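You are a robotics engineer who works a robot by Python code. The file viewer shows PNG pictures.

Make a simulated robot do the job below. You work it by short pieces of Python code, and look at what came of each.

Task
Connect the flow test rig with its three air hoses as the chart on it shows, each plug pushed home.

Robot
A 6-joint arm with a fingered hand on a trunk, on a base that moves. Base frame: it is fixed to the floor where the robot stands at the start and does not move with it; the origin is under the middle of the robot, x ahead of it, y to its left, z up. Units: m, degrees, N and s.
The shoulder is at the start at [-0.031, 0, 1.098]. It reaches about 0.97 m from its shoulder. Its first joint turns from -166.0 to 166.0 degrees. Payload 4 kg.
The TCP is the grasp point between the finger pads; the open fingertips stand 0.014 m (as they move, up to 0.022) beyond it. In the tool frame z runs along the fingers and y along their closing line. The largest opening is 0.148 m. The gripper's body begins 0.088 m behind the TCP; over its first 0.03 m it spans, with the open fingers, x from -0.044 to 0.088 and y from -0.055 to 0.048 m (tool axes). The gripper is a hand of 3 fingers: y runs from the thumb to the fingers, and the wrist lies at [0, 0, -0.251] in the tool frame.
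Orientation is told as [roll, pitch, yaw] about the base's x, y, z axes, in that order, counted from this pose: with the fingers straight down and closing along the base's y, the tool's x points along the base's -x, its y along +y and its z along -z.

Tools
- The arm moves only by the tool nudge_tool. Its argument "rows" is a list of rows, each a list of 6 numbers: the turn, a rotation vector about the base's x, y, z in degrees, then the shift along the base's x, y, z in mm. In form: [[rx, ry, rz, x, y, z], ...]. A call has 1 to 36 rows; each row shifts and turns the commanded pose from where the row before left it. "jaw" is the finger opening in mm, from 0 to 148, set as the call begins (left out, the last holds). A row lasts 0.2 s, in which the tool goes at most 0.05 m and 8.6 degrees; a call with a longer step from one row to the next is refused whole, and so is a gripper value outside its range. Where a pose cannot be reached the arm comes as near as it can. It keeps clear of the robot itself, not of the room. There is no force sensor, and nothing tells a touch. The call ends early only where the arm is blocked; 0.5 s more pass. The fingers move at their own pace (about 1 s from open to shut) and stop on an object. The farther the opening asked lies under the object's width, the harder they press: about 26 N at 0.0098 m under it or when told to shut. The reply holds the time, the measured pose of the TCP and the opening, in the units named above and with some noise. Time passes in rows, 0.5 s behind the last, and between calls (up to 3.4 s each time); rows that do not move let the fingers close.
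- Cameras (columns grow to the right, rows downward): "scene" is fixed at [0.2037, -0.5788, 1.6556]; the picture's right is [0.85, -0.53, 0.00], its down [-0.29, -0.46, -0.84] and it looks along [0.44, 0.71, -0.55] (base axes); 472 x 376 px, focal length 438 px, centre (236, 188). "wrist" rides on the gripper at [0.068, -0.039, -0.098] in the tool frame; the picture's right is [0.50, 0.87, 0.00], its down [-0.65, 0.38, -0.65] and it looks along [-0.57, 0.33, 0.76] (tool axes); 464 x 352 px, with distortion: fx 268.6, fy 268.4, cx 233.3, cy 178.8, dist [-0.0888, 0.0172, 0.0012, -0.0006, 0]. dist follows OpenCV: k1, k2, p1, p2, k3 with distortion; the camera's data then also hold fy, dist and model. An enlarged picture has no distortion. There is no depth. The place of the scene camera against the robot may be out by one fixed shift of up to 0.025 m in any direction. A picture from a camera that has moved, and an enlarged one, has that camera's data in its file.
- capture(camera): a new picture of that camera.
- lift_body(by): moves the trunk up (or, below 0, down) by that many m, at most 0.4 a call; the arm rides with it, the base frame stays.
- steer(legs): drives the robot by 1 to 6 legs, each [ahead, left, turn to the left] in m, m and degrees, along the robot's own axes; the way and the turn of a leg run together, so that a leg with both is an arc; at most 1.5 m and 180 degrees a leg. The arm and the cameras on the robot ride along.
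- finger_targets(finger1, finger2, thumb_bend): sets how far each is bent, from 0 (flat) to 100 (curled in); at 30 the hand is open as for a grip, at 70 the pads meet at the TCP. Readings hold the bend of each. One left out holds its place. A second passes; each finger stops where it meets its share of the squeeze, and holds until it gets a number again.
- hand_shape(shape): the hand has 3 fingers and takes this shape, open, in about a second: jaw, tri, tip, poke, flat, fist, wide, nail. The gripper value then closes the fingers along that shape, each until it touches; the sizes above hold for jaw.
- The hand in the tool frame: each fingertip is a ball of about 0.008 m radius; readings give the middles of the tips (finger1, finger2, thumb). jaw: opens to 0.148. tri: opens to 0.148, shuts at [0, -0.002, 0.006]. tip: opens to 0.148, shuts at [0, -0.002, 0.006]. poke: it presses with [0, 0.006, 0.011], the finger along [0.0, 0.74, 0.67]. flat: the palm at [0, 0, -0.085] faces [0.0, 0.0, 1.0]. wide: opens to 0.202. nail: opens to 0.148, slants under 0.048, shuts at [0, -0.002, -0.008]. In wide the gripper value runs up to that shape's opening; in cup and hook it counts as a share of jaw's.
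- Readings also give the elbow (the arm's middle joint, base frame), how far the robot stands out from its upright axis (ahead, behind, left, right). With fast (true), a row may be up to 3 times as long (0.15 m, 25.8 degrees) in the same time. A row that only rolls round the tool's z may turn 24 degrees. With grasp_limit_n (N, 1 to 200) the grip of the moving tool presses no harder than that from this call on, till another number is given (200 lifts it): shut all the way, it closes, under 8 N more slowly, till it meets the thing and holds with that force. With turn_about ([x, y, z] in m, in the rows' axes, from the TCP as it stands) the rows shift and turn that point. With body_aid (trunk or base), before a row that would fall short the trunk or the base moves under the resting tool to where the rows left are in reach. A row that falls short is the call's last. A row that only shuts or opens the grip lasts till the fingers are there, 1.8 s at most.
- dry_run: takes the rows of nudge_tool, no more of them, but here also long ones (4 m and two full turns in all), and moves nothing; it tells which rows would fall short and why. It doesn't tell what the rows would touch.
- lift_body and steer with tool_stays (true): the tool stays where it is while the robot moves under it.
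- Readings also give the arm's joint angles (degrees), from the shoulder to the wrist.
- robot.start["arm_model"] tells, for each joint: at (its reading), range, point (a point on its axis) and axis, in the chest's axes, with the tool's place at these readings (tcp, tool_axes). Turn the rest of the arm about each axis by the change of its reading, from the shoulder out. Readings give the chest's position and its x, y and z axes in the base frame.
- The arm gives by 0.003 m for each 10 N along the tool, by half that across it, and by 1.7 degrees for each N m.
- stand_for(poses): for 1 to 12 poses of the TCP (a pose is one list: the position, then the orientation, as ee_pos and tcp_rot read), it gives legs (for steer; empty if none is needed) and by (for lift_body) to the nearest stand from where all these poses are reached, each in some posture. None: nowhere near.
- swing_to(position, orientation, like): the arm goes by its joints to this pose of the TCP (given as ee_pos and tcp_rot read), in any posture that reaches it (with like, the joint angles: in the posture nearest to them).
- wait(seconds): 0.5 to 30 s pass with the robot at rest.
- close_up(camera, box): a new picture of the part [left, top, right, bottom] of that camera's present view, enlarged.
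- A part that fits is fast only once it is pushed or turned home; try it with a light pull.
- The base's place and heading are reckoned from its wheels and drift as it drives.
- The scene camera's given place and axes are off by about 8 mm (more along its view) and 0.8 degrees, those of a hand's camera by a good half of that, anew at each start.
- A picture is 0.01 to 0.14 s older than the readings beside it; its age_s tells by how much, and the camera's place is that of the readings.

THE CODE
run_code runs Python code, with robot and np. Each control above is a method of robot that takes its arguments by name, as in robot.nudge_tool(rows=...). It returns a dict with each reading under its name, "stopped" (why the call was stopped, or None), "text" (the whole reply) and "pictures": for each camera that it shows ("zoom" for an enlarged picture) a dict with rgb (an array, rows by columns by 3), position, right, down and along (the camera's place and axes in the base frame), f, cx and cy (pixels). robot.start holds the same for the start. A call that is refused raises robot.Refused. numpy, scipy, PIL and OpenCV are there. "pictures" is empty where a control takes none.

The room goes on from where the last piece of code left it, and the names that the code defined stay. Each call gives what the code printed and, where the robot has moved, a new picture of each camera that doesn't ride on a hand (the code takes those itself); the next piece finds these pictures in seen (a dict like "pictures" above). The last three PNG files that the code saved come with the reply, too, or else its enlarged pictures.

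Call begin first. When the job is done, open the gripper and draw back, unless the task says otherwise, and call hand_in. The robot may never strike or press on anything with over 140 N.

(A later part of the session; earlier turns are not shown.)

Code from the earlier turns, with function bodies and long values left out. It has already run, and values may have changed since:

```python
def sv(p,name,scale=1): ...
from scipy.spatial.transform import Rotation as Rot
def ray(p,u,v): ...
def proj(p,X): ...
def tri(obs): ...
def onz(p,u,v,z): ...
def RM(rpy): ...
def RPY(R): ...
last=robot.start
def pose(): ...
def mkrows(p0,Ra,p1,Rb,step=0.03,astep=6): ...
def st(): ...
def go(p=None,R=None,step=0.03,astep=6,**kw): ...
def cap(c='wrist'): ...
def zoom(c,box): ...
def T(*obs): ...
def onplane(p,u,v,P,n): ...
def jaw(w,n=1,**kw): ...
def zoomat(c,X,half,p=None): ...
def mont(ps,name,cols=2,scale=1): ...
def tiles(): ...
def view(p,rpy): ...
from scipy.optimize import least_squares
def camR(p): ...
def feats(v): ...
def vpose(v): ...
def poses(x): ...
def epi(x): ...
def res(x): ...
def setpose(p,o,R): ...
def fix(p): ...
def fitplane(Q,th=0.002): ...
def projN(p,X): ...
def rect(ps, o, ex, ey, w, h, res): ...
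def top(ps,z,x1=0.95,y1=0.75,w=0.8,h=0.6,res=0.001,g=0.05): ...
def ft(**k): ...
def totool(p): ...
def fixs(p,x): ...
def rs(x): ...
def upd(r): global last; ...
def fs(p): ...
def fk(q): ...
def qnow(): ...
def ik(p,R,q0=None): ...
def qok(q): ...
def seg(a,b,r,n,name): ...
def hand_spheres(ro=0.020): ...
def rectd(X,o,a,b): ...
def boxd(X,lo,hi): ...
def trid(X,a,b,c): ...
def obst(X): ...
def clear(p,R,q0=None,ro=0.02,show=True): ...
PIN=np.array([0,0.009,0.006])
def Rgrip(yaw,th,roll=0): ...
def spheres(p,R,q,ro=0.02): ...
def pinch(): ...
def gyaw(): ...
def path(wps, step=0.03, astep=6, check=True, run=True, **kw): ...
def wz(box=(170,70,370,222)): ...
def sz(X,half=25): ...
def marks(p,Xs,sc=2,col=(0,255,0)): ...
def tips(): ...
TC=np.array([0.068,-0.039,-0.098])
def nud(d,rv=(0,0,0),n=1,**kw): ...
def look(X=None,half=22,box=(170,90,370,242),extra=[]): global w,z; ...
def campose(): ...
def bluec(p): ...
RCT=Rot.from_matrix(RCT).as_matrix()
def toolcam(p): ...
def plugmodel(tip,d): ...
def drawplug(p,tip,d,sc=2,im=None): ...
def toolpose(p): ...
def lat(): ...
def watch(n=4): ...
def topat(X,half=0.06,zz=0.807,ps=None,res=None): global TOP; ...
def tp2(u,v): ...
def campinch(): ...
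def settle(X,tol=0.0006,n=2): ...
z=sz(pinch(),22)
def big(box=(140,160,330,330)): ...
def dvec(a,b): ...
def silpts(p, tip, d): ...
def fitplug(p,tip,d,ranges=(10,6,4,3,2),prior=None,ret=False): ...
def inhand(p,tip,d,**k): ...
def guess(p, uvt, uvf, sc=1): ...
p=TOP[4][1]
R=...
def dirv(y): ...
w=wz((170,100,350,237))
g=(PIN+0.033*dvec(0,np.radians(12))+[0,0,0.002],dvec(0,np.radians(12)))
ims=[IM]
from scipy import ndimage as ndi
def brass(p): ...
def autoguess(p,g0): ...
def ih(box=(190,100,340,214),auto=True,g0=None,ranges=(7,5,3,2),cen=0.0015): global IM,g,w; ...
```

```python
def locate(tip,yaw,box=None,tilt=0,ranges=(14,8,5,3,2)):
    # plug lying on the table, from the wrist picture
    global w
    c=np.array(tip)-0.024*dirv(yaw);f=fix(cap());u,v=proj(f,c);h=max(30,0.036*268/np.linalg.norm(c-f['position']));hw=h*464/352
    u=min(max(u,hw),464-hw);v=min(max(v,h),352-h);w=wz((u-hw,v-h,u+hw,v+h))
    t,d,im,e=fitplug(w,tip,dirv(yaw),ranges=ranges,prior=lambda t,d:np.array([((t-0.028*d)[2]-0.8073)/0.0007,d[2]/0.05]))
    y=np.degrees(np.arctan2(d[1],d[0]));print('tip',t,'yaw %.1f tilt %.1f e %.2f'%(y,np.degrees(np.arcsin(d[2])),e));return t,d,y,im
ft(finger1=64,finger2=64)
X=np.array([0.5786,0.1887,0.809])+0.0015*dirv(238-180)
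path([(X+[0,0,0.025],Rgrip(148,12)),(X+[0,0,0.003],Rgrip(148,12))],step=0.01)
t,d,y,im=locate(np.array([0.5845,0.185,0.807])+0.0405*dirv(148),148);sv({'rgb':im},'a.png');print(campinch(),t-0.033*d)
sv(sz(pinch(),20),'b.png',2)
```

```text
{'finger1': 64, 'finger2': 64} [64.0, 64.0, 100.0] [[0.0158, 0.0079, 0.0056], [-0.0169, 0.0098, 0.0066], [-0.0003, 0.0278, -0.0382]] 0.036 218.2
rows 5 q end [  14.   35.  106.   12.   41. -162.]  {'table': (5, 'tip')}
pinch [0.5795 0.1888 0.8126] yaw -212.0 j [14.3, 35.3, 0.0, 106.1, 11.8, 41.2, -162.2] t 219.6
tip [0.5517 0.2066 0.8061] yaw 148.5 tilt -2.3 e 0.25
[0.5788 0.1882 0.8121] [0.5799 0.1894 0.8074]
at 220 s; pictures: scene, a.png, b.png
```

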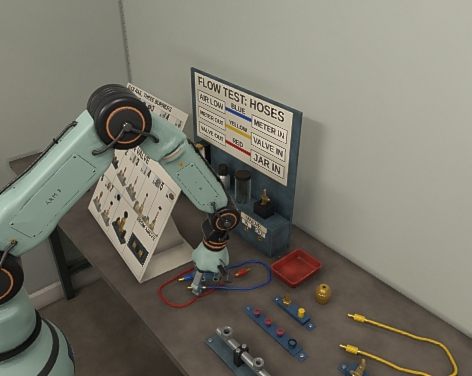

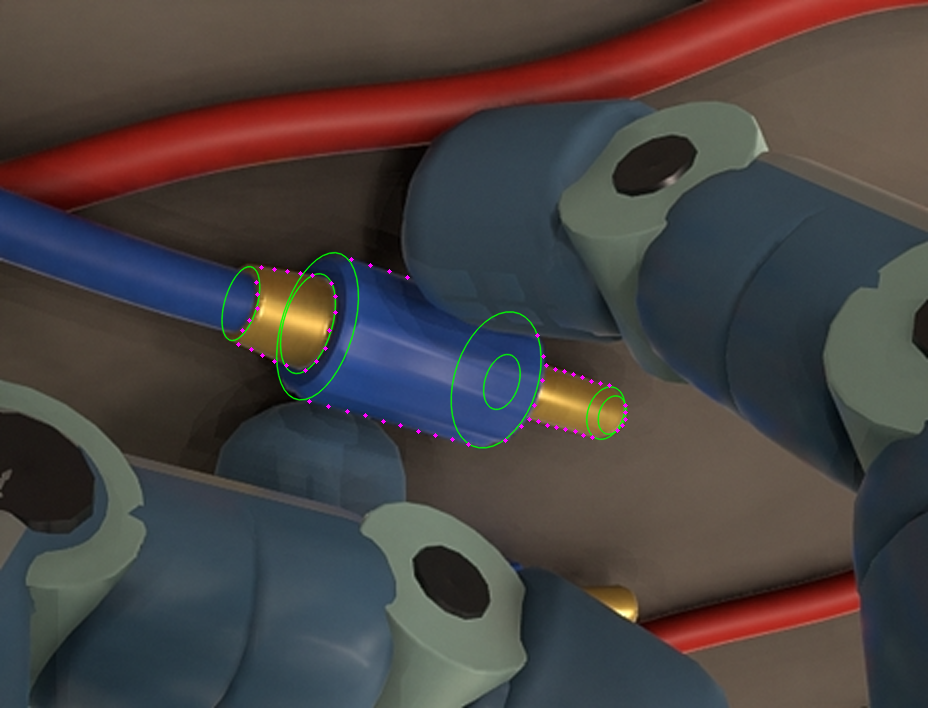

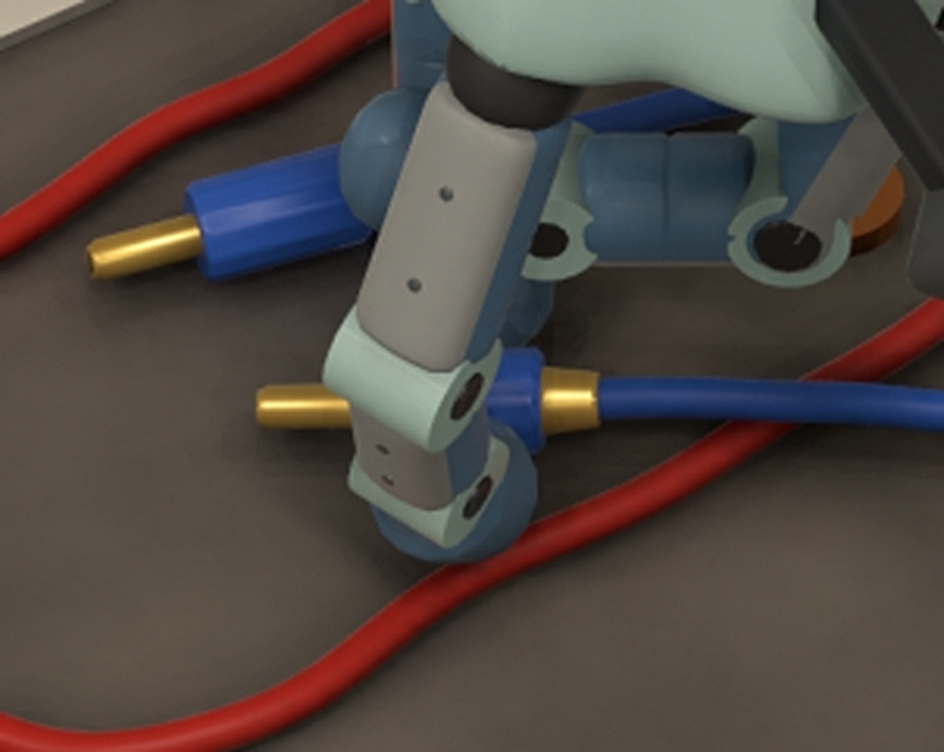

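```python
nud([1.1,1.2,0]);ft(finger1=65,finger2=65)
nud([0,0,-3.8],n=2)
G0=(PIN+0.033*dvec(0,0.22)+[0,0,0.002],dvec(0,0.22))
ih(g0=G0);print(campinch(),lat())
ft(finger1=66,finger2=66);ih();print(campinch(),lat())
nud([0,0,8],n=2);ih();print(campinch(),lat())
nud([0,0,12],n=2);ih();print(campinch(),lat())
sv({'rgb':IM},'a.png')
z=sz(pinch(),20);p,R=toolpose(w);sv({'rgb':drawplug(z,p+R@g[0],R@g[1])},'b.png')
```

```text
{'finger1': 65, 'finger2': 65} [65.0, 65.0, 100.0] [[0.0151, 0.0085, 0.0055], [-0.0146, 0.0091, 0.0063], [-0.0003, 0.0278, -0.0382]] 0.0358 221.0
tip [ 0.325  39.8394 16.1787] yaw 0.3 th 14.3 pinch from tip 32.4 axis-pin [ 0.2 -0.6  2.2] e 0.23
[0.5798 0.1888 0.8098] f1 r17.3 l0.2 z5.5 | f2 r17.2 l0.6 z6.3 | th r-27.8 l-0.3 z-38.2
{'finger1': 66, 'finger2': 66} [66.0, 67.0, 100.0] [[0.0138, 0.0091, 0.0053], [-0.0125, 0.0077, 0.004], [-0.0003, 0.0278, -0.0382]] 0.0342 223.2
tip [-1.863  40.4747 15.3471] yaw -3.6 th 14.2 pinch from tip 32.9 axis-pin [ 0.1 -0.3  1.3] e 0.16
[0.5804 0.1889 0.8085] f1 r16.5 l-1.0 z5.3 | f2 r14.7 l0.4 z4.0 | th r-27.8 l-0.3 z-38.2
tip [ 3.0013 39.0475 22.2325] yaw 1.9 th 12.7 pinch from tip 33.0 axis-pin [ 1.9 -2.1  9. ] e 0.28
[0.5807 0.19   0.8163] f1 r16.3 l2.5 z4.1 | f2 r12.2 l-0.6 z5.7 | th r-27.8 l-0.3 z-38.2
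tip [ 0.3746 30.578  -6.1173] yaw -3.5 th -38.9 pinch from tip 24.4 axis-pin [1.5 2.7 3.2] e 0.31
[0.5804 0.1908 0.8285] f1 r16.2 l1.1 z5.9 | f2 r15.2 l0.6 z5.8 | th r-27.8 l-0.3 z-38.2
at 225 s; pictures: scene, a.png, b.png
```

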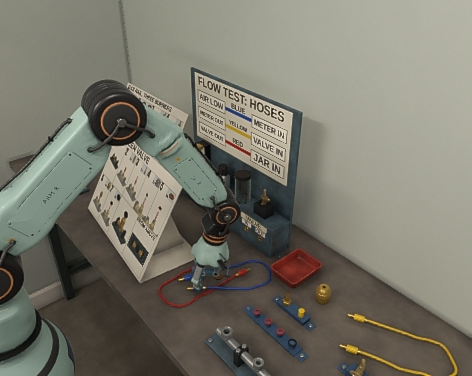

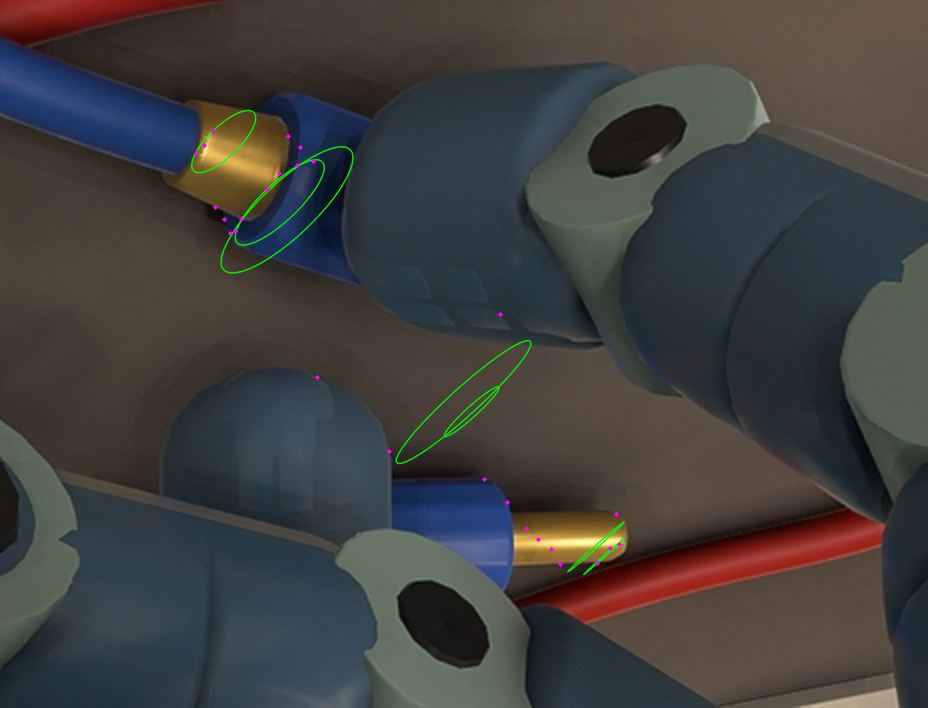

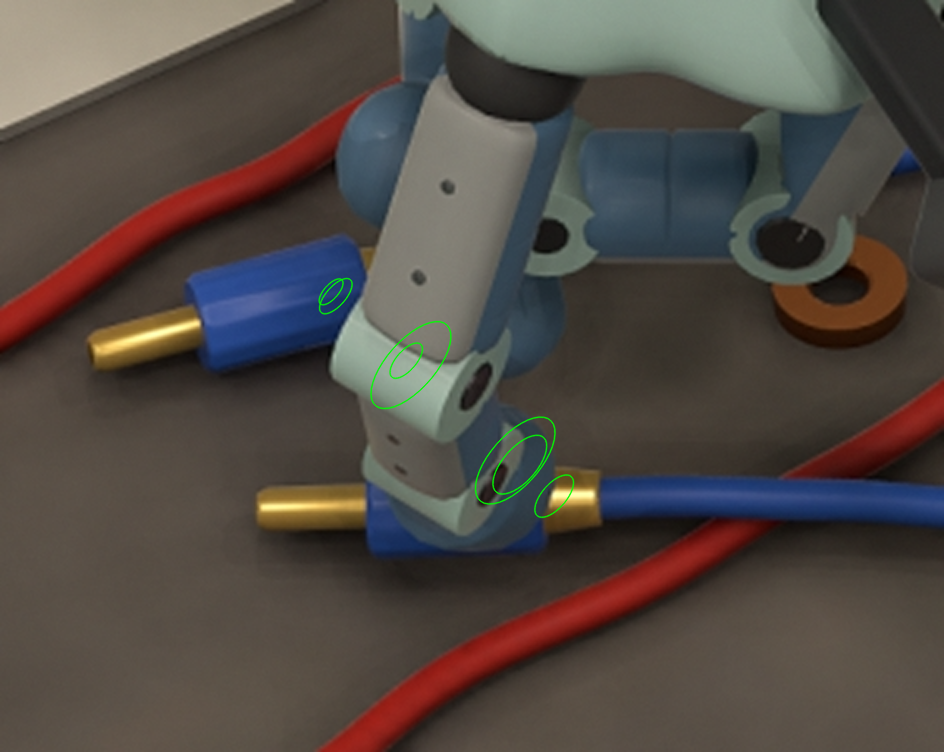

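```python
ft(finger1=64,finger2=64)
t,d,y,im=locate(t,y)
X=t-0.033*d;X[2]=0.812;path([(X,Rgrip(y,12))],step=0.01);settle(X)
ft(finger1=65.5,finger2=65.5)
nud([0,0,-3],n=2)
ih(g0=G0);print(campinch(),lat())
ft(finger1=67.3,finger2=67.3);ih();print(campinch(),lat());ims=[IM]
nud([0,0,6],n=2);ih();print(campinch(),lat());ims.append(IM)
mont(ims,'a.png',1,0.75)
z=sz(pinch(),20);p,R=toolpose(w);sv({'rgb':drawplug(z,p+R@g[0],R@g[1])},'b.png')
```

```text
{'finger1': 64, 'finger2': 64} [64.0, 64.0, 99.0] [[0.0166, 0.0089, 0.0062], [-0.0156, 0.0103, 0.0063], [-0.0003, 0.0278, -0.0382]] 0.0358 226.3
tip [0.5499 0.2056 0.8085] yaw 151.7 tilt 2.4 e 0.22
rows 2 q end [  14.   36.  106.   11.   42. -164.]  {'table': (5, 'tip')}
pinch [0.5785 0.1904 0.8116] yaw -208.2 j [13.8, 35.8, 0.0, 105.3, 10.8, 42.3, -164.7] t 227.2
at [0.5807 0.1884 0.8117] [0.5802 0.192  0.8125]
{'finger1': 65.5, 'finger2': 65.5} [65.0, 65.0, 99.0] [[0.0147, 0.0083, 0.0054], [-0.0151, 0.0091, 0.0065], [-0.0003, 0.0278, -0.0382]] 0.0356 229.1
tip [-3.3534 40.0094 16.9434] yaw -6.1 th 14.3 pinch from tip 32.9 axis-pin [ 0.  -0.7  2.8] e 0.29
[0.58   0.1887 0.8101] f1 r16.9 l0.2 z5.4 | f2 r17.6 l0.3 z6.5 | th r-27.8 l-0.3 z-38.2
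{'finger1': 67.3, 'finger2': 67.3} [66.0, 66.0, 100.0] [[0.013, 0.0072, 0.0057], [-0.0128, 0.0087, 0.0061], [-0.0003, 0.0278, -0.0382]] 0.0357 231.2
tip [ 1.6342 40.3523 17.1033] yaw 2.7 th 13.9 pinch from tip 33.1 axis-pin [ 0.1 -0.8  3.2] e 0.34
[0.5806 0.1893 0.809 ] f1 r14.9 l0.3 z5.7 | f2 r15.4 l1.1 z6.1 | th r-27.8 l-0.3 z-38.2
tip [-4.0328 36.113  20.3738] yaw -5.9 th 14.4 pinch from tip 30.1 axis-pin [-1.1 -1.9  6.9] e 0.28
[0.5809 0.1897 0.8154] f1 r12.5 l0.9 z7.4 | f2 r13.6 l-3.4 z6.7 | th r-27.8 l-0.3 z-38.2
at 232 s; pictures: scene, a.png, b.png
```

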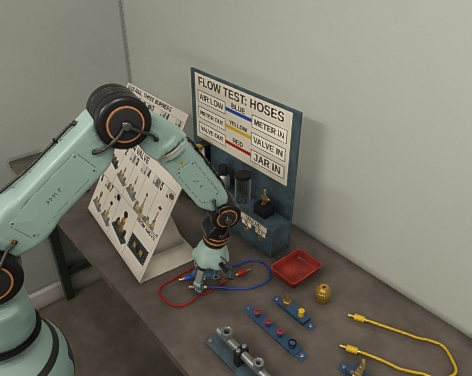

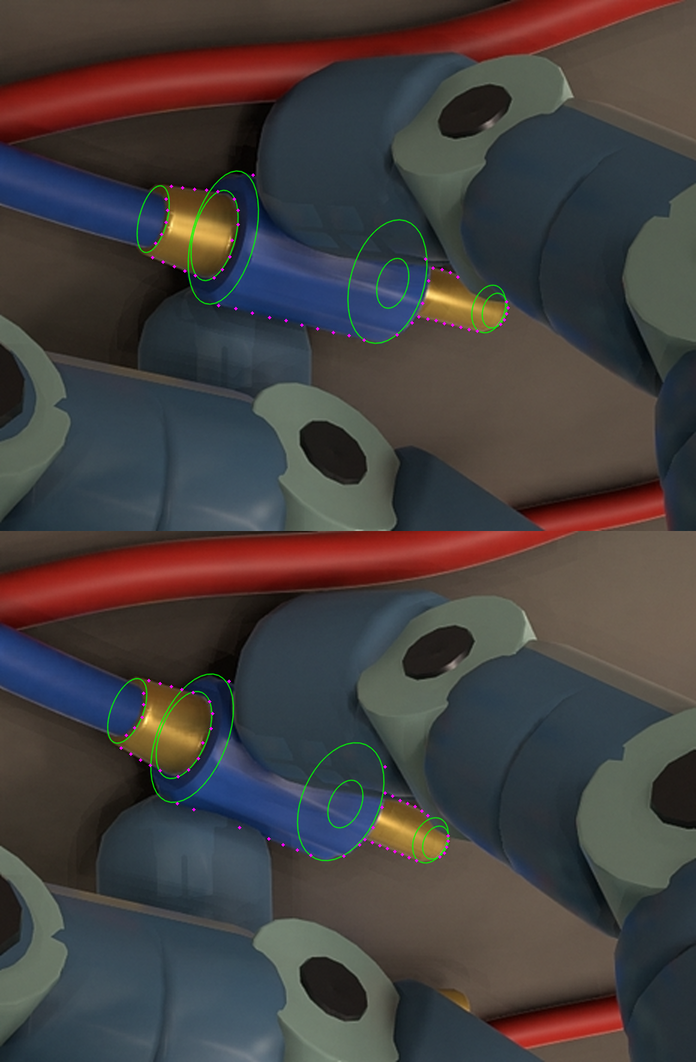

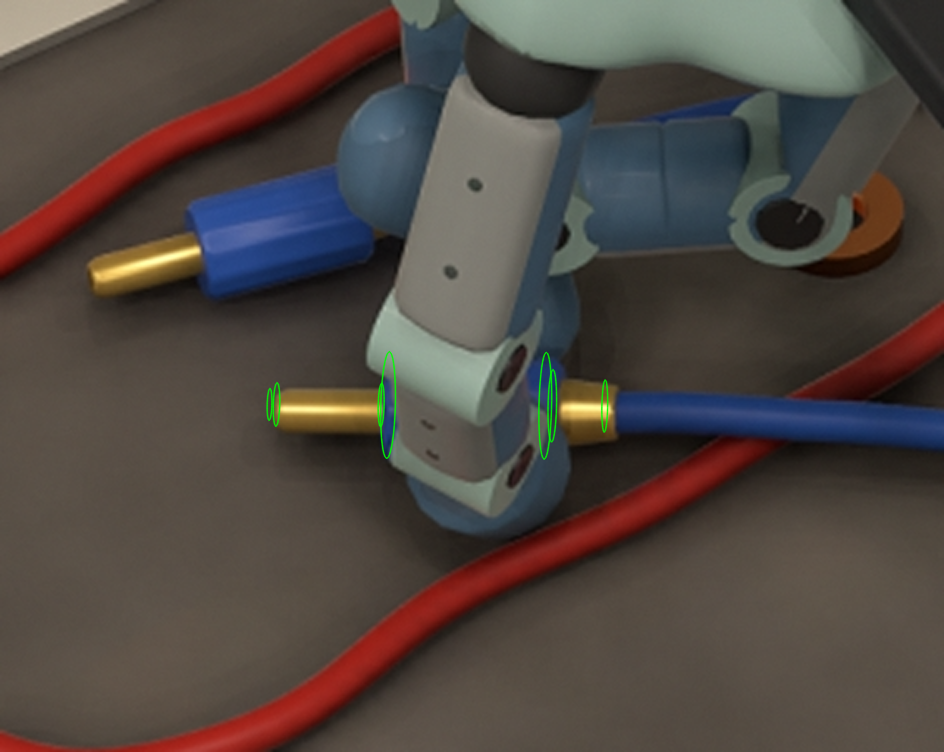

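```python
watch(2)
nud([0,0,10],n=2);watch(2)
w=wz((190,100,340,214));mont([w,sz(pinch(),20)],'a.png')
```

```text
232.8 f1 r13.6 l0.1 z5.9 | f2 r12.3 l-1.8 z6.4 | th r-27.8 l-0.3 z-38.2 [67.0, 67.0, 100.0]
   233.3 f1 r13.6 l0.1 z5.9 | f2 r12.3 l-1.8 z6.4 | th r-27.8 l-0.3 z-38.2 [67.0, 67.0, 100.0]
   234.6 f1 r13.6 l0.1 z5.9 | f2 r14.0 l-0.8 z6.2 | th r-27.8 l-0.3 z-38.2 [67.0, 67.0, 100.0]
   235.1 f1 r13.6 l0.1 z5.9 | f2 r14.0 l-0.8 z6.2 | th r-27.8 l-0.3 z-38.2 [67.0, 67.0, 100.0]
at 235 s; pictures: scene, a.png
```

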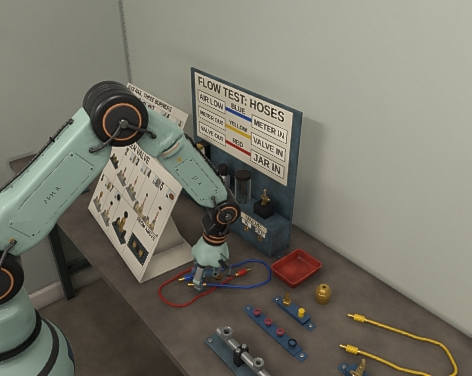

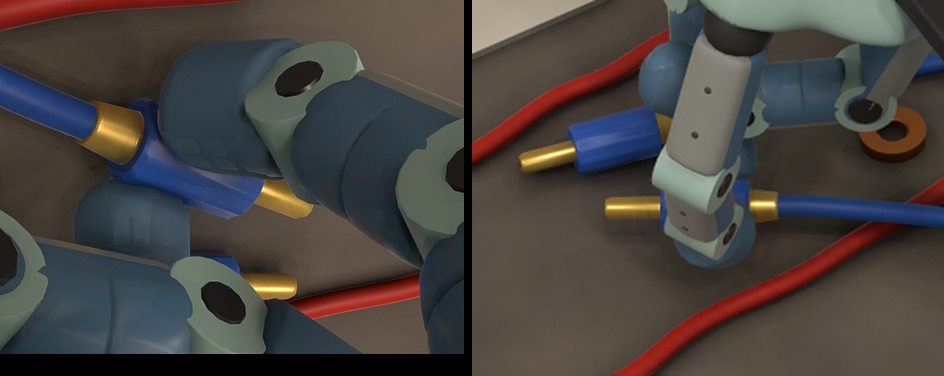

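```python
ih(g0=(np.array([-0.003,0.038,0.02]),dvec(-0.08,0.22)));print(campinch(),lat())
nud([0,0,-12],n=3);ft(finger1=65,finger2=65);nud([0,0,-5],n=2)
ih(g0=G0);print(campinch(),lat())
ft(finger1=67.3,finger2=67.3);ih();print(campinch(),lat())
ims=[IM]
for k in range(6):
    nud([0,0,1]);ih();print('   ',campinch(),lat())
ims.append(IM)
mont(ims,'a.png',1,0.75)
```

```text
tip [-1.6769 37.673  19.3211] yaw -2.1 th 12.2 pinch from tip 30.9 axis-pin [-0.5 -1.5  6.8] e 0.34
[0.5797 0.1889 0.8253] f1 r13.6 l0.1 z5.9 | f2 r14.0 l-0.8 z6.2 | th r-27.8 l-0.3 z-38.2
{'finger1': 65, 'finger2': 65} [65.0, 65.0, 100.0] [[0.0156, 0.0096, 0.0058], [-0.0167, 0.0088, 0.0065], [-0.0002, 0.0287, -0.0379]] 0.0353 237.1
tip [ 0.1767 39.7474 16.143 ] yaw -0.8 th 14.5 pinch from tip 32.3 axis-pin [ 0.6 -0.5  2.1] e 0.22
[0.5791 0.1893 0.8095] f1 r18.3 l-0.5 z5.8 | f2 r17.4 l0.8 z6.3 | th r-27.6 l0.8 z-38.1
{'finger1': 67.3, 'finger2': 67.3} [66.0, 66.0, 100.0] [[0.0137, 0.008, 0.0062], [-0.0126, 0.0082, 0.0063], [0.0008, 0.0276, -0.0381]] 0.0348 239.0
tip [-0.4675 38.9489 15.5414] yaw -1.3 th 13.6 pinch from tip 31.4 axis-pin [ 0.2 -0.5  2.1] e 0.20
[0.5795 0.1893 0.8096] f1 r15.9 l-0.1 z6.2 | f2 r15.0 l0.8 z6.3 | th r-27.6 l0.8 z-38.1
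tip [-1.1931 38.5943 17.9726] yaw -2.6 th 12.0 pinch from tip 31.5 axis-pin [ 0.2 -1.1  5.4] e 0.20
    [0.58   0.1903 0.8122] f1 r15.1 l0.6 z8.2 | f2 r13.1 l0.2 z7.2 | th r-27.6 l0.8 z-38.1
tip [-1.4511 38.4932 18.3407] yaw -2.6 th 12.0 pinch from tip 31.4 axis-pin [-0.1 -1.2  5.8] e 0.23
    [0.5799 0.1898 0.8125] f1 r15.1 l0.6 z8.2 | f2 r15.0 l-0.9 z7.8 | th r-28.8 l0.6 z-38.7
tip [-1.2735 39.7328 17.5893] yaw -1.4 th 14.3 pinch from tip 32.7 axis-pin [-0.5 -0.9  3.5] e 0.20
    [0.58   0.1896 0.8101] f1 r19.8 l-1.7 z5.6 | f2 r19.5 l1.8 z6.3 | th r-28.5 l-0.3 z-38.2
tip [-1.587  37.7217 18.786 ] yaw -1.5 th 11.8 pinch from tip 30.8 axis-pin [-0.8 -1.4  6.5] e 0.23
    [0.5799 0.1908 0.8131] f1 r14.0 l0.9 z8.4 | f2 r14.3 l-1.3 z8.5 | th r-28.5 l-0.3 z-38.2
tip [-0.8248 36.5596 18.8018] yaw -2.1 th 14.3 pinch from tip 29.9 axis-pin [ 0.2 -1.4  5.4] e 0.34
    [0.5801 0.1908 0.8129] f1 r14.1 l1.8 z7.4 | f2 r12.6 l-1.0 z6.0 | th r-28.5 l-0.3 z-38.2
tip [-1.0103 36.7897 18.4982] yaw -2.3 th 13.3 pinch from tip 29.9 axis-pin [ 0.2 -1.3  5.6] e 0.27
    [0.5787 0.19   0.8137] f1 r14.1 l1.8 z7.4 | f2 r12.6 l-1.0 z6.0 | th r-28.2 l0.0 z-37.9
at 242 s; pictures: scene, a.png
```

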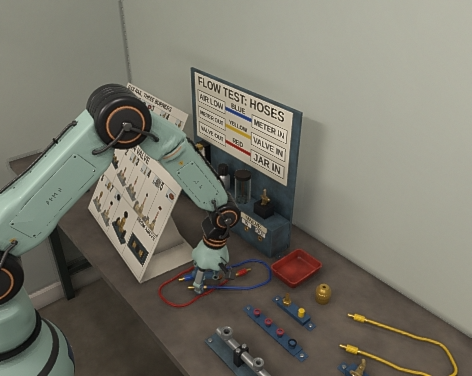

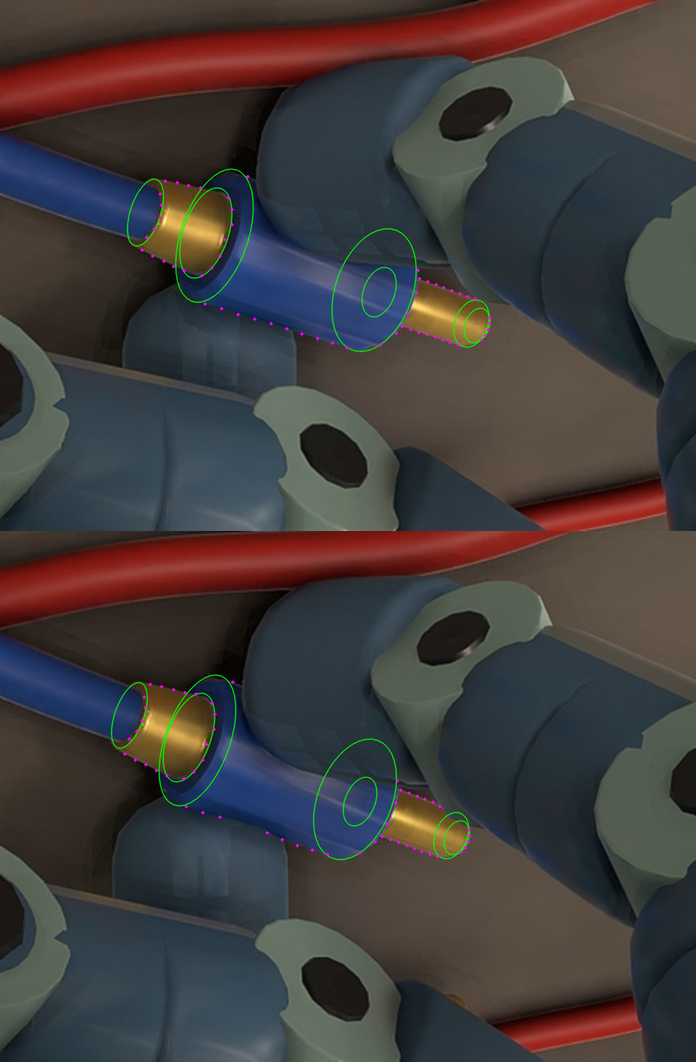

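```python
ft(finger1=63,finger2=63);nud([0,0,40],n=4)
Q=np.eye(3);MODE='B'
def setmode(m):
    global Q,MODE
    MODE=m;Q=np.eye(3) if m=='B' else Rot.from_euler('z',120,degrees=True).as_matrix()
def pose(): return np.array(last['ee_pos'],float),RM(last['tcp_rot'])@Q
def ik(p,R,q0=None):
    q0=qnow() if q0 is None else q0;Rt=R@Q.T
    def f(q):
        a,b,_=fk(q);return np.r_[a-p,0.3*Rot.from_matrix(b@Rt.T).as_rotvec()]
    s=least_squares(f,q0,x_scale=30);return s.x,np.linalg.norm(s.fun)
_hs=hand_spheres
def hand_spheres(ro=0.02): return [((Q.T@c) if n=='cam' else c,r,n) for c,r,n in _hs(ro)]
def toolcam(p): return fix(setpose(p,Q.T@TC,Q.T@RCT))
def vt():
    a=np.array(last['fingertips'])@Q;return a if MODE=='B' else a[[1,2,0]]
def tips():
    p,R=pose();return [p+R@t for t in vt()]
def lat():
    a,b,c=vt()*1000
    return 'L r%.1f l%.1f z%.1f | R r%.1f l%.1f z%.1f | sep %.1f'%(.866*a[0]+.5*a[1],.5*a[0]-.866*a[1],a[2],-.866*b[0]+.5*b[1],.5*b[0]+.866*b[1],b[2],np.linalg.norm(a-b))
def pin(b,b2=None):
    b2=b if b2 is None else b2
    r=upd(robot.finger_targets(finger1=b,finger2=b2) if MODE=='B' else robot.finger_targets(finger2=b,thumb_bend=b2));print('pin',b,b2,r['bend'],lat(),r['time']);return r
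def x0_(): return (vt()[0][0]+vt()[1][0])/2
def autoguess(p,g0):
    q=toolcam(p);lab,n=ndi.label(brass(p));cs=[(np.array(ndi.center_of_mass(lab==k))[::-1],k) for k in range(1,n+1) if (lab==k).sum()>150]
    uf=proj(q,g0[0]-g0[1]*0.044);un=proj(q,g0[0]-g0[1]*0.006)
    if len(cs)<2:print('no auto');return g0
    cf=min(cs,key=lambda c:np.linalg.norm(c[0]-uf));cn=min(cs,key=lambda c:np.linalg.norm(c[0]-un))
    if cf[1]==cn[1] or np.linalg.norm(cn[0]-un)>70:print('no auto');return g0
    ax=cn[0]-cf[0];ax/=np.linalg.norm(ax);v,u=np.nonzero(lab==cn[1]);s_=(np.c_[u,v]-cn[0])@ax;ut=cn[0]+ax*(s_.max()-4)
    f=onplane(q,*cf[0],[x0_(),0,0],np.array([1.,0,0]));o,d=ray(q,*ut)
    b=(o-f)@d;disc=b*b-((o-f)@(o-f)-0.0438**2)
    tt=o+d*(-b+np.sqrt(max(disc,0)));return tt,(tt-f)/np.linalg.norm(tt-f)
def ih(box=None,auto=True,g0=None,ranges=(7,5,3,2),cen=0.0015):
    global g,w,IM
    w=wz(box or ((190,100,340,214) if MODE=='B' else (130,100,280,214)))
    if g0 is not None:g=g0
    if auto:g=autoguess(w,g)
    x0=x0_()
    pr=(lambda t,d:np.array([((t-d*((t-PIN)@d))[0]-x0)/cen])) if cen else None
    t_,d_,IM=inhand(w,*g,ranges=ranges,prior=pr);g=(t_,d_);return IM
path([([0.60,0.14,0.95],Rgrip(140,0))])
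ft(finger1=55,finger2=55);ft(thumb_bend=55);ft(thumb_bend=55,finger1=100)
setmode('M');print(gyaw());pin(63)
path([([0.61,0.13,0.95],Rgrip(-50,0)),([0.61,0.13,0.95],Rgrip(-140,0)),([0.60,0.16,0.92],Rgrip(150,12)),([0.58,0.19,0.845],Rgrip(150,12))])
look(half=30,box=(100,60,350,250))
```

```text
{'finger1': 63, 'finger2': 63} [63.0, 63.0, 100.0] [[0.0191, 0.0106, 0.0059], [-0.0195, 0.0112, 0.007], [-0.0001, 0.0288, -0.0384]] 0.0365 243.5
rows 4 q end [  18.   17.  109.    4.   46. -151.]  {}
pinch [0.5996 0.1395 0.9516] yaw -220.0 j [18.0, 17.2, 0.0, 108.2, 3.9, 46.6, -150.7] t 246.0
{'finger1': 55, 'finger2': 55} [55.0, 55.0, 100.0] [[0.0313, 0.0185, 0.0062], [-0.0317, 0.0178, 0.0065], [0.001, 0.0281, -0.0386]] 0.0397 247.0
{'thumb_bend': 55} [55.0, 55.0, 62.0] [[0.0313, 0.0185, 0.0062], [-0.0317, 0.0178, 0.0065], [-0.0003, -0.014, -0.0013]] 0.0295 248.2
{'thumb_bend': 55, 'finger1': 100} [87.0, 55.0, 55.0] [[-0.0119, -0.0067, -0.0208], [-0.0317, 0.0178, 0.0065], [0.0009, -0.0349, 0.0059]] 0.0257 249.5
19.99890958129673
pin 63 63 [100.0, 63.0, 64.0] L r20.5 l0.7 z7.1 | R r13.6 l0.3 z-0.9 | sep 30.9 250.4
rows 42 q end [ 14.  32. 106.  10.  45.  78.]  {'table': (38, 'tip')}
pinch [0.5821 0.1896 0.8456] yaw -209.9 j [13.9, 31.8, 0.0, 105.5, 10.2, 45.5, 77.9] t 259.7
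at 260 s; pictures: scene, a.png, b.png
```

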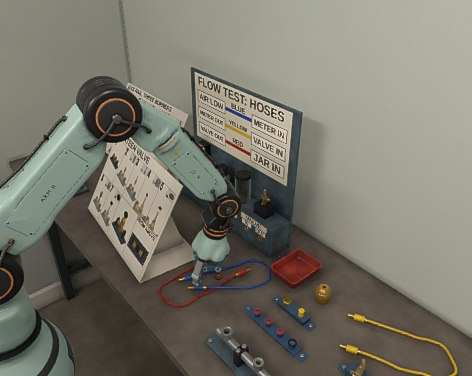

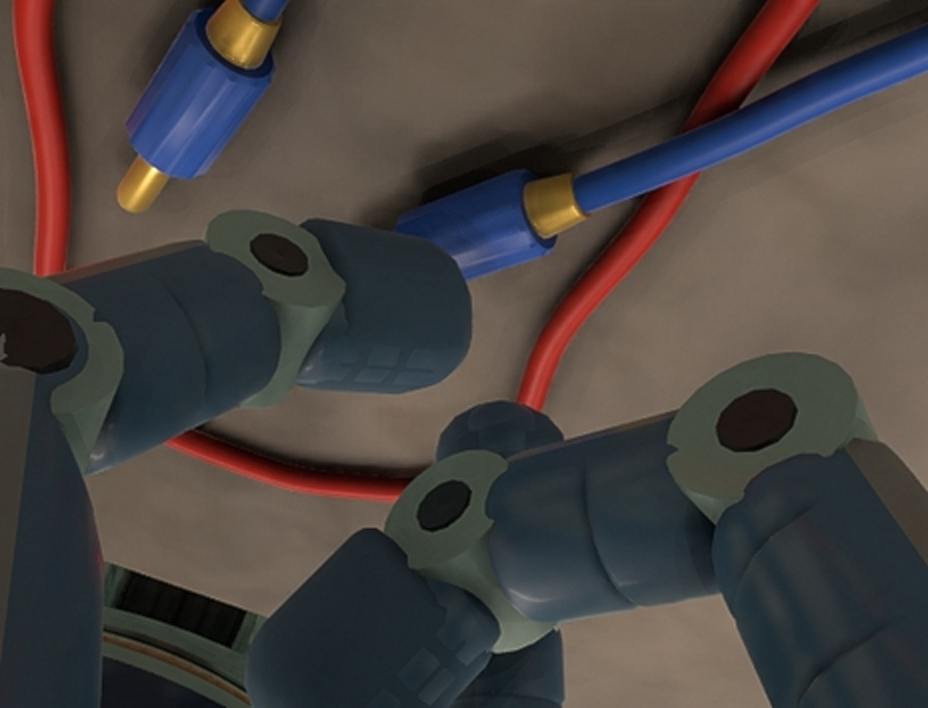

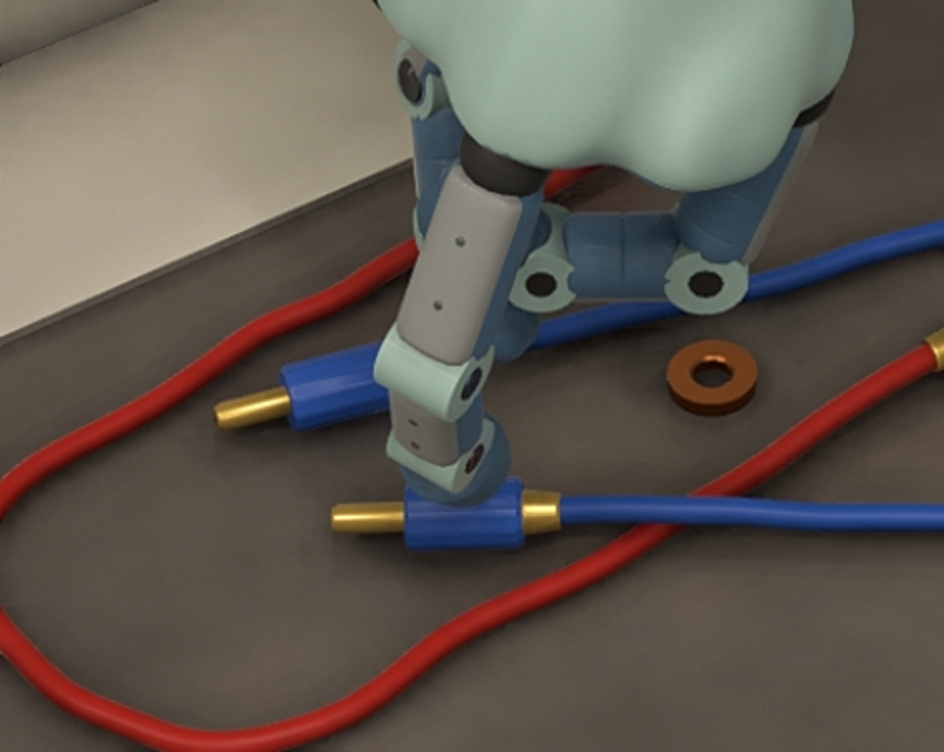

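```python
print(lat(),last['bend'])
for b in [58,61,62]:
    r=upd(robot.finger_targets(thumb_bend=b));print(b,r['bend'],lat())
watch(2)
pin(63,62);watch(1)
```

```text
L r20.5 l0.7 z7.1 | R r13.0 l0.1 z-1.3 | sep 30.7 [100.0, 63.0, 64.0]
58 [100.0, 63.0, 58.0] L r20.5 l0.7 z7.1 | R r23.5 l-0.2 z-1.6 | sep 39.6
61 [100.0, 63.0, 62.0] L r20.5 l0.7 z7.1 | R r16.9 l-0.4 z-1.6 | sep 34.1
62 [100.0, 63.0, 63.0] L r20.5 l0.7 z7.1 | R r15.3 l-0.0 z-1.1 | sep 32.5
   262.8 L r20.5 l0.7 z7.1 | R r15.3 l-0.0 z-1.1 | sep 32.5 [100.0, 63.0, 63.0]
   263.3 L r20.5 l0.7 z7.1 | R r15.3 l-0.0 z-1.1 | sep 32.5 [100.0, 63.0, 63.0]
pin 63 62 [100.0, 63.0, 63.0] L r20.5 l0.7 z7.1 | R r15.3 l-0.0 z-1.1 | sep 32.5 264.2
   264.7 L r20.5 l0.7 z7.1 | R r15.3 l-0.0 z-1.1 | sep 32.5 [100.0, 63.0, 63.0]
at 265 s; pictures: scene
```

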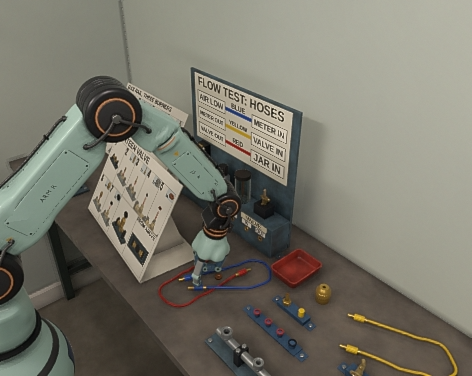

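```python
nud([0,0,60],n=3)
setmode('B')
upd(robot.hand_shape(shape='nail'));jaw(44);watch(1);print(last['fingertips'],last['bend'])
ft(thumb_bend=100);watch(1);print(last['fingertips'],last['bend'])
for b in [65,68,70,72,66]:
    pin(b)
watch(2);print(last['fingertips'],last['bend'])
look(half=25)
```

```text
269.9 L r30.2 l-0.7 z-8.0 | R r30.0 l0.4 z-8.0 | sep 51.6 [62.0, 62.0, 51.0]
[[0.0258, 0.0157, -0.008], [-0.0258, 0.0154, -0.008], [0.0001, -0.0297, -0.0083]] [62.0, 62.0, 51.0]
{'thumb_bend': 100} [62.0, 62.0, 96.0] [[0.0258, 0.0157, -0.008], [-0.0258, 0.0154, -0.008], [0.0003, 0.0243, -0.038]] 0.0255 271.2
   271.7 L r30.2 l-0.7 z-8.0 | R r30.0 l0.4 z-8.0 | sep 51.6 [62.0, 62.0, 100.0]
[[0.0258, 0.0157, -0.008], [-0.0258, 0.0154, -0.008], [-0.0007, 0.0279, -0.0406]] [62.0, 62.0, 100.0]
pin 65 65 [68.0, 68.0, 100.0] L r13.3 l-0.6 z3.8 | R r14.3 l-0.2 z3.0 | sep 23.7 273.0
pin 68 68 [68.0, 68.0, 100.0] L r11.2 l0.0 z5.4 | R r12.0 l-0.1 z5.6 | sep 20.2 273.9
pin 70 70 [70.0, 69.0, 100.0] L r9.2 l-0.2 z5.7 | R r8.0 l0.0 z6.3 | sep 14.8 274.9
pin 72 72 [71.0, 71.0, 100.0] L r7.3 l0.6 z4.2 | R r7.4 l-0.9 z4.5 | sep 13.5 275.9
pin 66 66 [66.0, 66.0, 100.0] L r15.1 l0.5 z6.3 | R r14.8 l1.0 z5.6 | sep 25.6 276.8
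   277.3 L r15.1 l0.5 z6.3 | R r14.8 l1.0 z5.6 | sep 25.6 [66.0, 66.0, 100.0]
   277.8 L r15.1 l0.5 z6.3 | R r14.8 l1.0 z5.6 | sep 25.6 [66.0, 66.0, 100.0]
[[0.0133, 0.0071, 0.0063], [-0.0123, 0.0083, 0.0056], [0.0004, 0.0278, -0.0385]] [66.0, 66.0, 100.0]
at 278 s; pictures: scene, a.png, b.png
```

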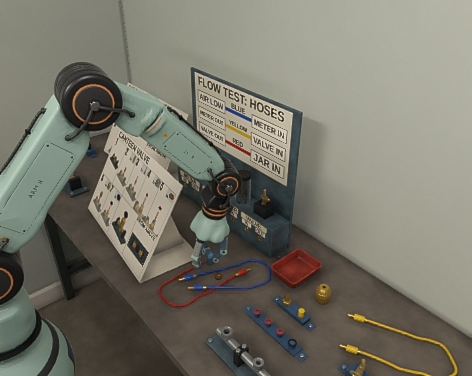

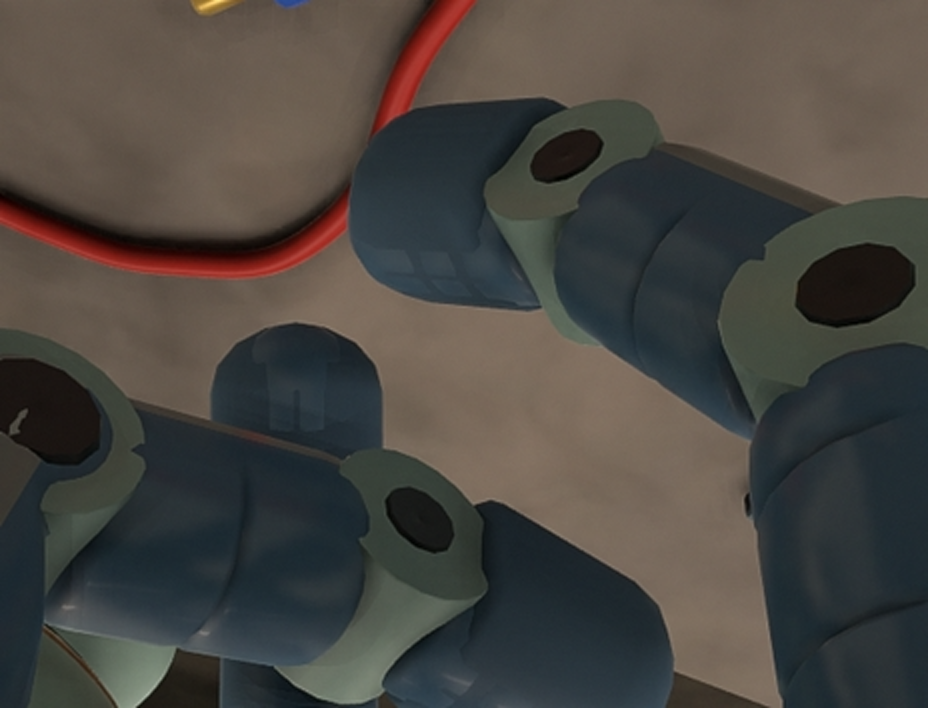

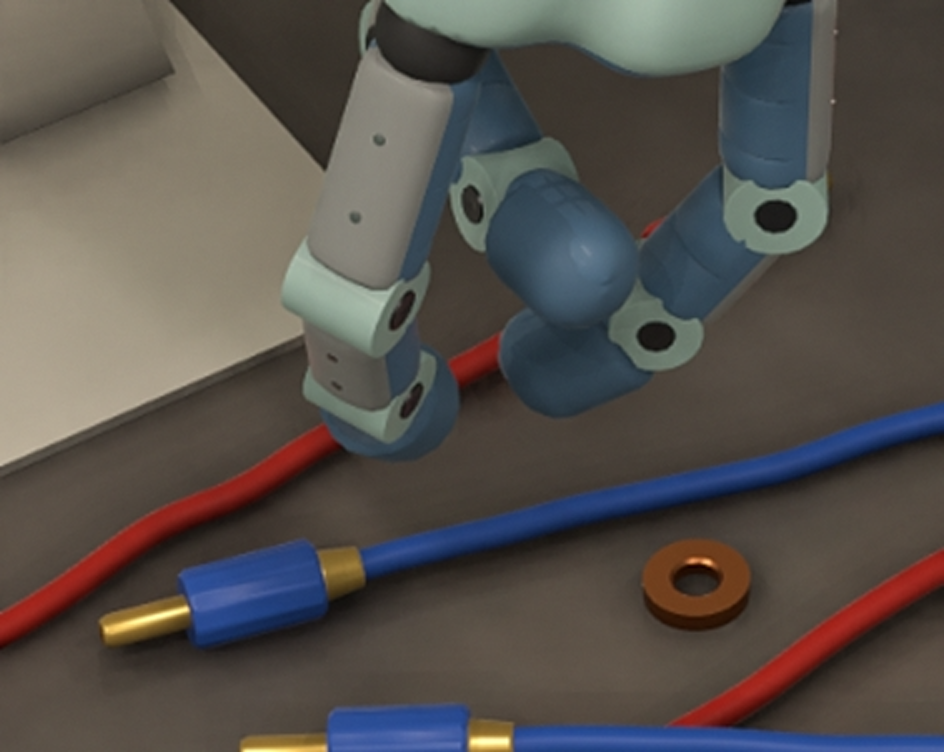

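```python
pin(63)
path([([0.61,0.13,0.95],Rgrip(-60,0)),([0.61,0.13,0.95],Rgrip(30,0)),([0.61,0.13,0.95],Rgrip(110,0)),([0.60,0.16,0.92],Rgrip(150,12)),([0.58,0.19,0.835],Rgrip(150,12))])
pin(64)
path([([0.58,0.19,0.813],Rgrip(150,12))],step=0.01)
t,d,y,im=locate(np.array([0.5525,0.206,0.807]),150)
X=t-0.033*d;X[2]=0.8105;settle(X);pin(65)
nud([0,0,0],grasp_limit_n=8)
ih(g0=G0);print(campinch(),lat())
pin(69);ih();print(campinch(),lat());ims=[IM]
watch(3);ih();print(campinch())
nud([0,0,8],n=2);ih();print(campinch(),lat());ims.append(IM)
mont(ims,'a.png',1,0.75)
```

```text
pin 63 63 [63.0, 63.0, 100.0] L r20.4 l0.7 z5.6 | R r20.2 l0.6 z6.8 | sep 35.2 278.7
rows 46 q end [  14.   33.  106.   11.   44. -163.]  {'table': (28, 'tip')}
pinch [0.5799 0.1923 0.8342] yaw -210.2 j [13.7, 32.7, 0.0, 105.9, 10.4, 44.0, -162.0] t 288.8
pin 64 64 [64.0, 64.0, 99.0] L r19.4 l0.7 z5.6 | R r18.6 l-0.2 z6.6 | sep 33.4 289.7
rows 3 q end [  14.   36.  106.   11.   42. -163.]  {'table': (6, 'tip')}
pinch [0.58   0.1909 0.8145] yaw -209.8 j [14.0, 35.2, 0.0, 105.7, 11.4, 41.7, -163.8] t 290.8
tip [0.5536 0.2044 0.8058] yaw 149.3 tilt -2.7 e 0.21
at [0.5815 0.1875 0.8097] [0.581  0.1875 0.8105]
pin 65 65 [65.0, 65.0, 100.0] L r17.4 l-0.7 z6.1 | R r17.7 l0.5 z5.3 | sep 29.8 292.7
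tip [ 0.1093 40.5485 16.38  ] yaw -0.2 th 14.4 pinch from tip 33.1 axis-pin [ 0.2 -0.5  2.1] e 0.19
[0.5825 0.1879 0.8091] L r17.4 l-0.7 z6.1 | R r17.7 l0.5 z5.3 | sep 29.8
pin 69 69 [66.0, 65.0, 99.0] L r15.1 l-0.8 z6.7 | R r17.0 l0.2 z6.8 | sep 27.3 294.7
tip [-0.2651 39.8447 17.4734] yaw 0.4 th 12.6 pinch from tip 32.6 axis-pin [-0.5 -1.   4.3] e 0.25
[0.581 0.187 0.811] L r15.1 l-0.8 z6.7 | R r17.0 l0.2 z6.8 | sep 27.3
   295.2 L r15.1 l-0.6 z7.9 | R r16.4 l0.4 z7.7 | sep 26.8 [65.0, 65.0, 100.0]
   295.7 L r15.1 l-0.6 z7.9 | R r16.4 l0.4 z7.7 | sep 26.8 [65.0, 65.0, 100.0]
   296.2 L r15.1 l-0.6 z7.9 | R r16.4 l0.4 z7.7 | sep 26.8 [65.0, 65.0, 100.0]
tip [-0.0393 39.9698 17.8216] yaw 0.1 th 12.2 pinch from tip 32.8 axis-pin [-0.1 -1.1  4.9] e 0.20
[0.5814 0.1873 0.8114]
tip [-1.6002 39.9685 17.7762] yaw -1.5 th 10.1 pinch from tip 32.6 axis-pin [-0.7 -1.1  6. ] e 0.21
[0.5824 0.1879 0.8175] L r15.1 l-0.6 z7.9 | R r15.7 l-0.4 z9.6 | sep 26.7
at 297 s; pictures: scene, a.png
```

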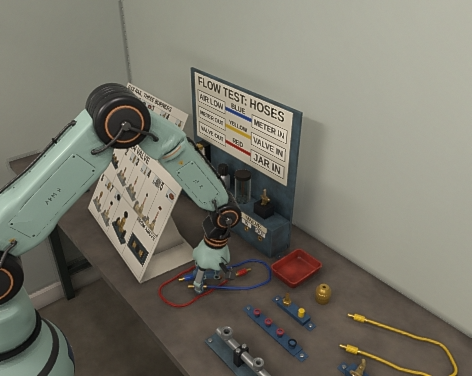

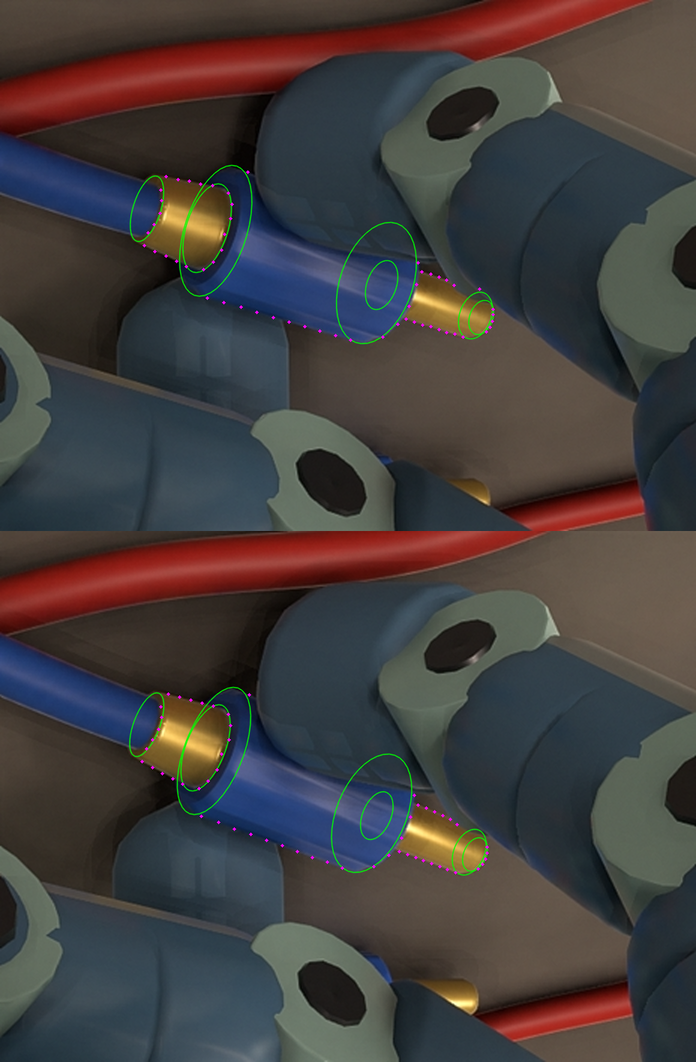

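```python
def hh():
    t,d=g;c=(vt()[0]+vt()[1])/2;s_=(t-c)@d;e=t-d*s_-c
    return 'h %.1f s %.1f'%(e[2]*1000,s_*1000)
for k in range(2):
    upd(robot.wait(seconds=3));ih();print('   ',hh(),lat())
for dz in [20,40,50]:
    nud([0,0,dz],n=int(dz/10));ih();print('   ',hh(),lat(),pinch())
sv({'rgb':IM},'a.png');sv(big(),'b.png',2)
```

```text
tip [-0.5237 39.5152 23.3828] yaw 0.3 th 12.3 pinch from tip 33.5 axis-pin [-0.7 -2.2 10.2] e 0.21
    h 7.6 s 35.5 L r13.9 l0.5 z8.2 | R r15.3 l-1.3 z8.3 | sep 26.2
tip [-0.4283 39.4322 23.2593] yaw 0.3 th 12.3 pinch from tip 33.4 axis-pin [-0.6 -2.2 10.1] e 0.25
    h 7.5 s 35.4 L r13.9 l0.5 z8.2 | R r15.3 l-1.3 z8.3 | sep 26.2
tip [-6.5162 32.9619  5.8187] yaw -9.1 th -37.1 pinch from tip 19.8 axis-pin [-4.   8.4 11.8] e 0.61
    h 11.6 s 22.6 L r13.9 l0.5 z8.2 | R r14.7 l-0.2 z7.6 | sep 25.1 [0.5817 0.1878 0.8388]
no auto
tip [-0.7774 28.6797 -4.1307] yaw -3.6 th -45.0 pinch from tip 21.1 axis-pin [0.1 4.8 4.8] e 0.13
    h 4.9 s 23.9 L r13.9 l0.5 z8.2 | R r14.7 l-0.2 z7.6 | sep 25.1 [0.5815 0.1885 0.8791]
no auto
tip [-2.6795 24.5712 -7.3775] yaw -7.8 th -56.5 pinch from tip 19.9 axis-pin [-1.2  4.7  3.2] e 0.23
    h 3.6 s 22.6 L r13.9 l0.5 z8.2 | R r14.7 l-0.2 z7.6 | sep 25.1 [0.5819 0.1892 0.927 ]
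at 307 s; pictures: scene, a.png, b.png
```

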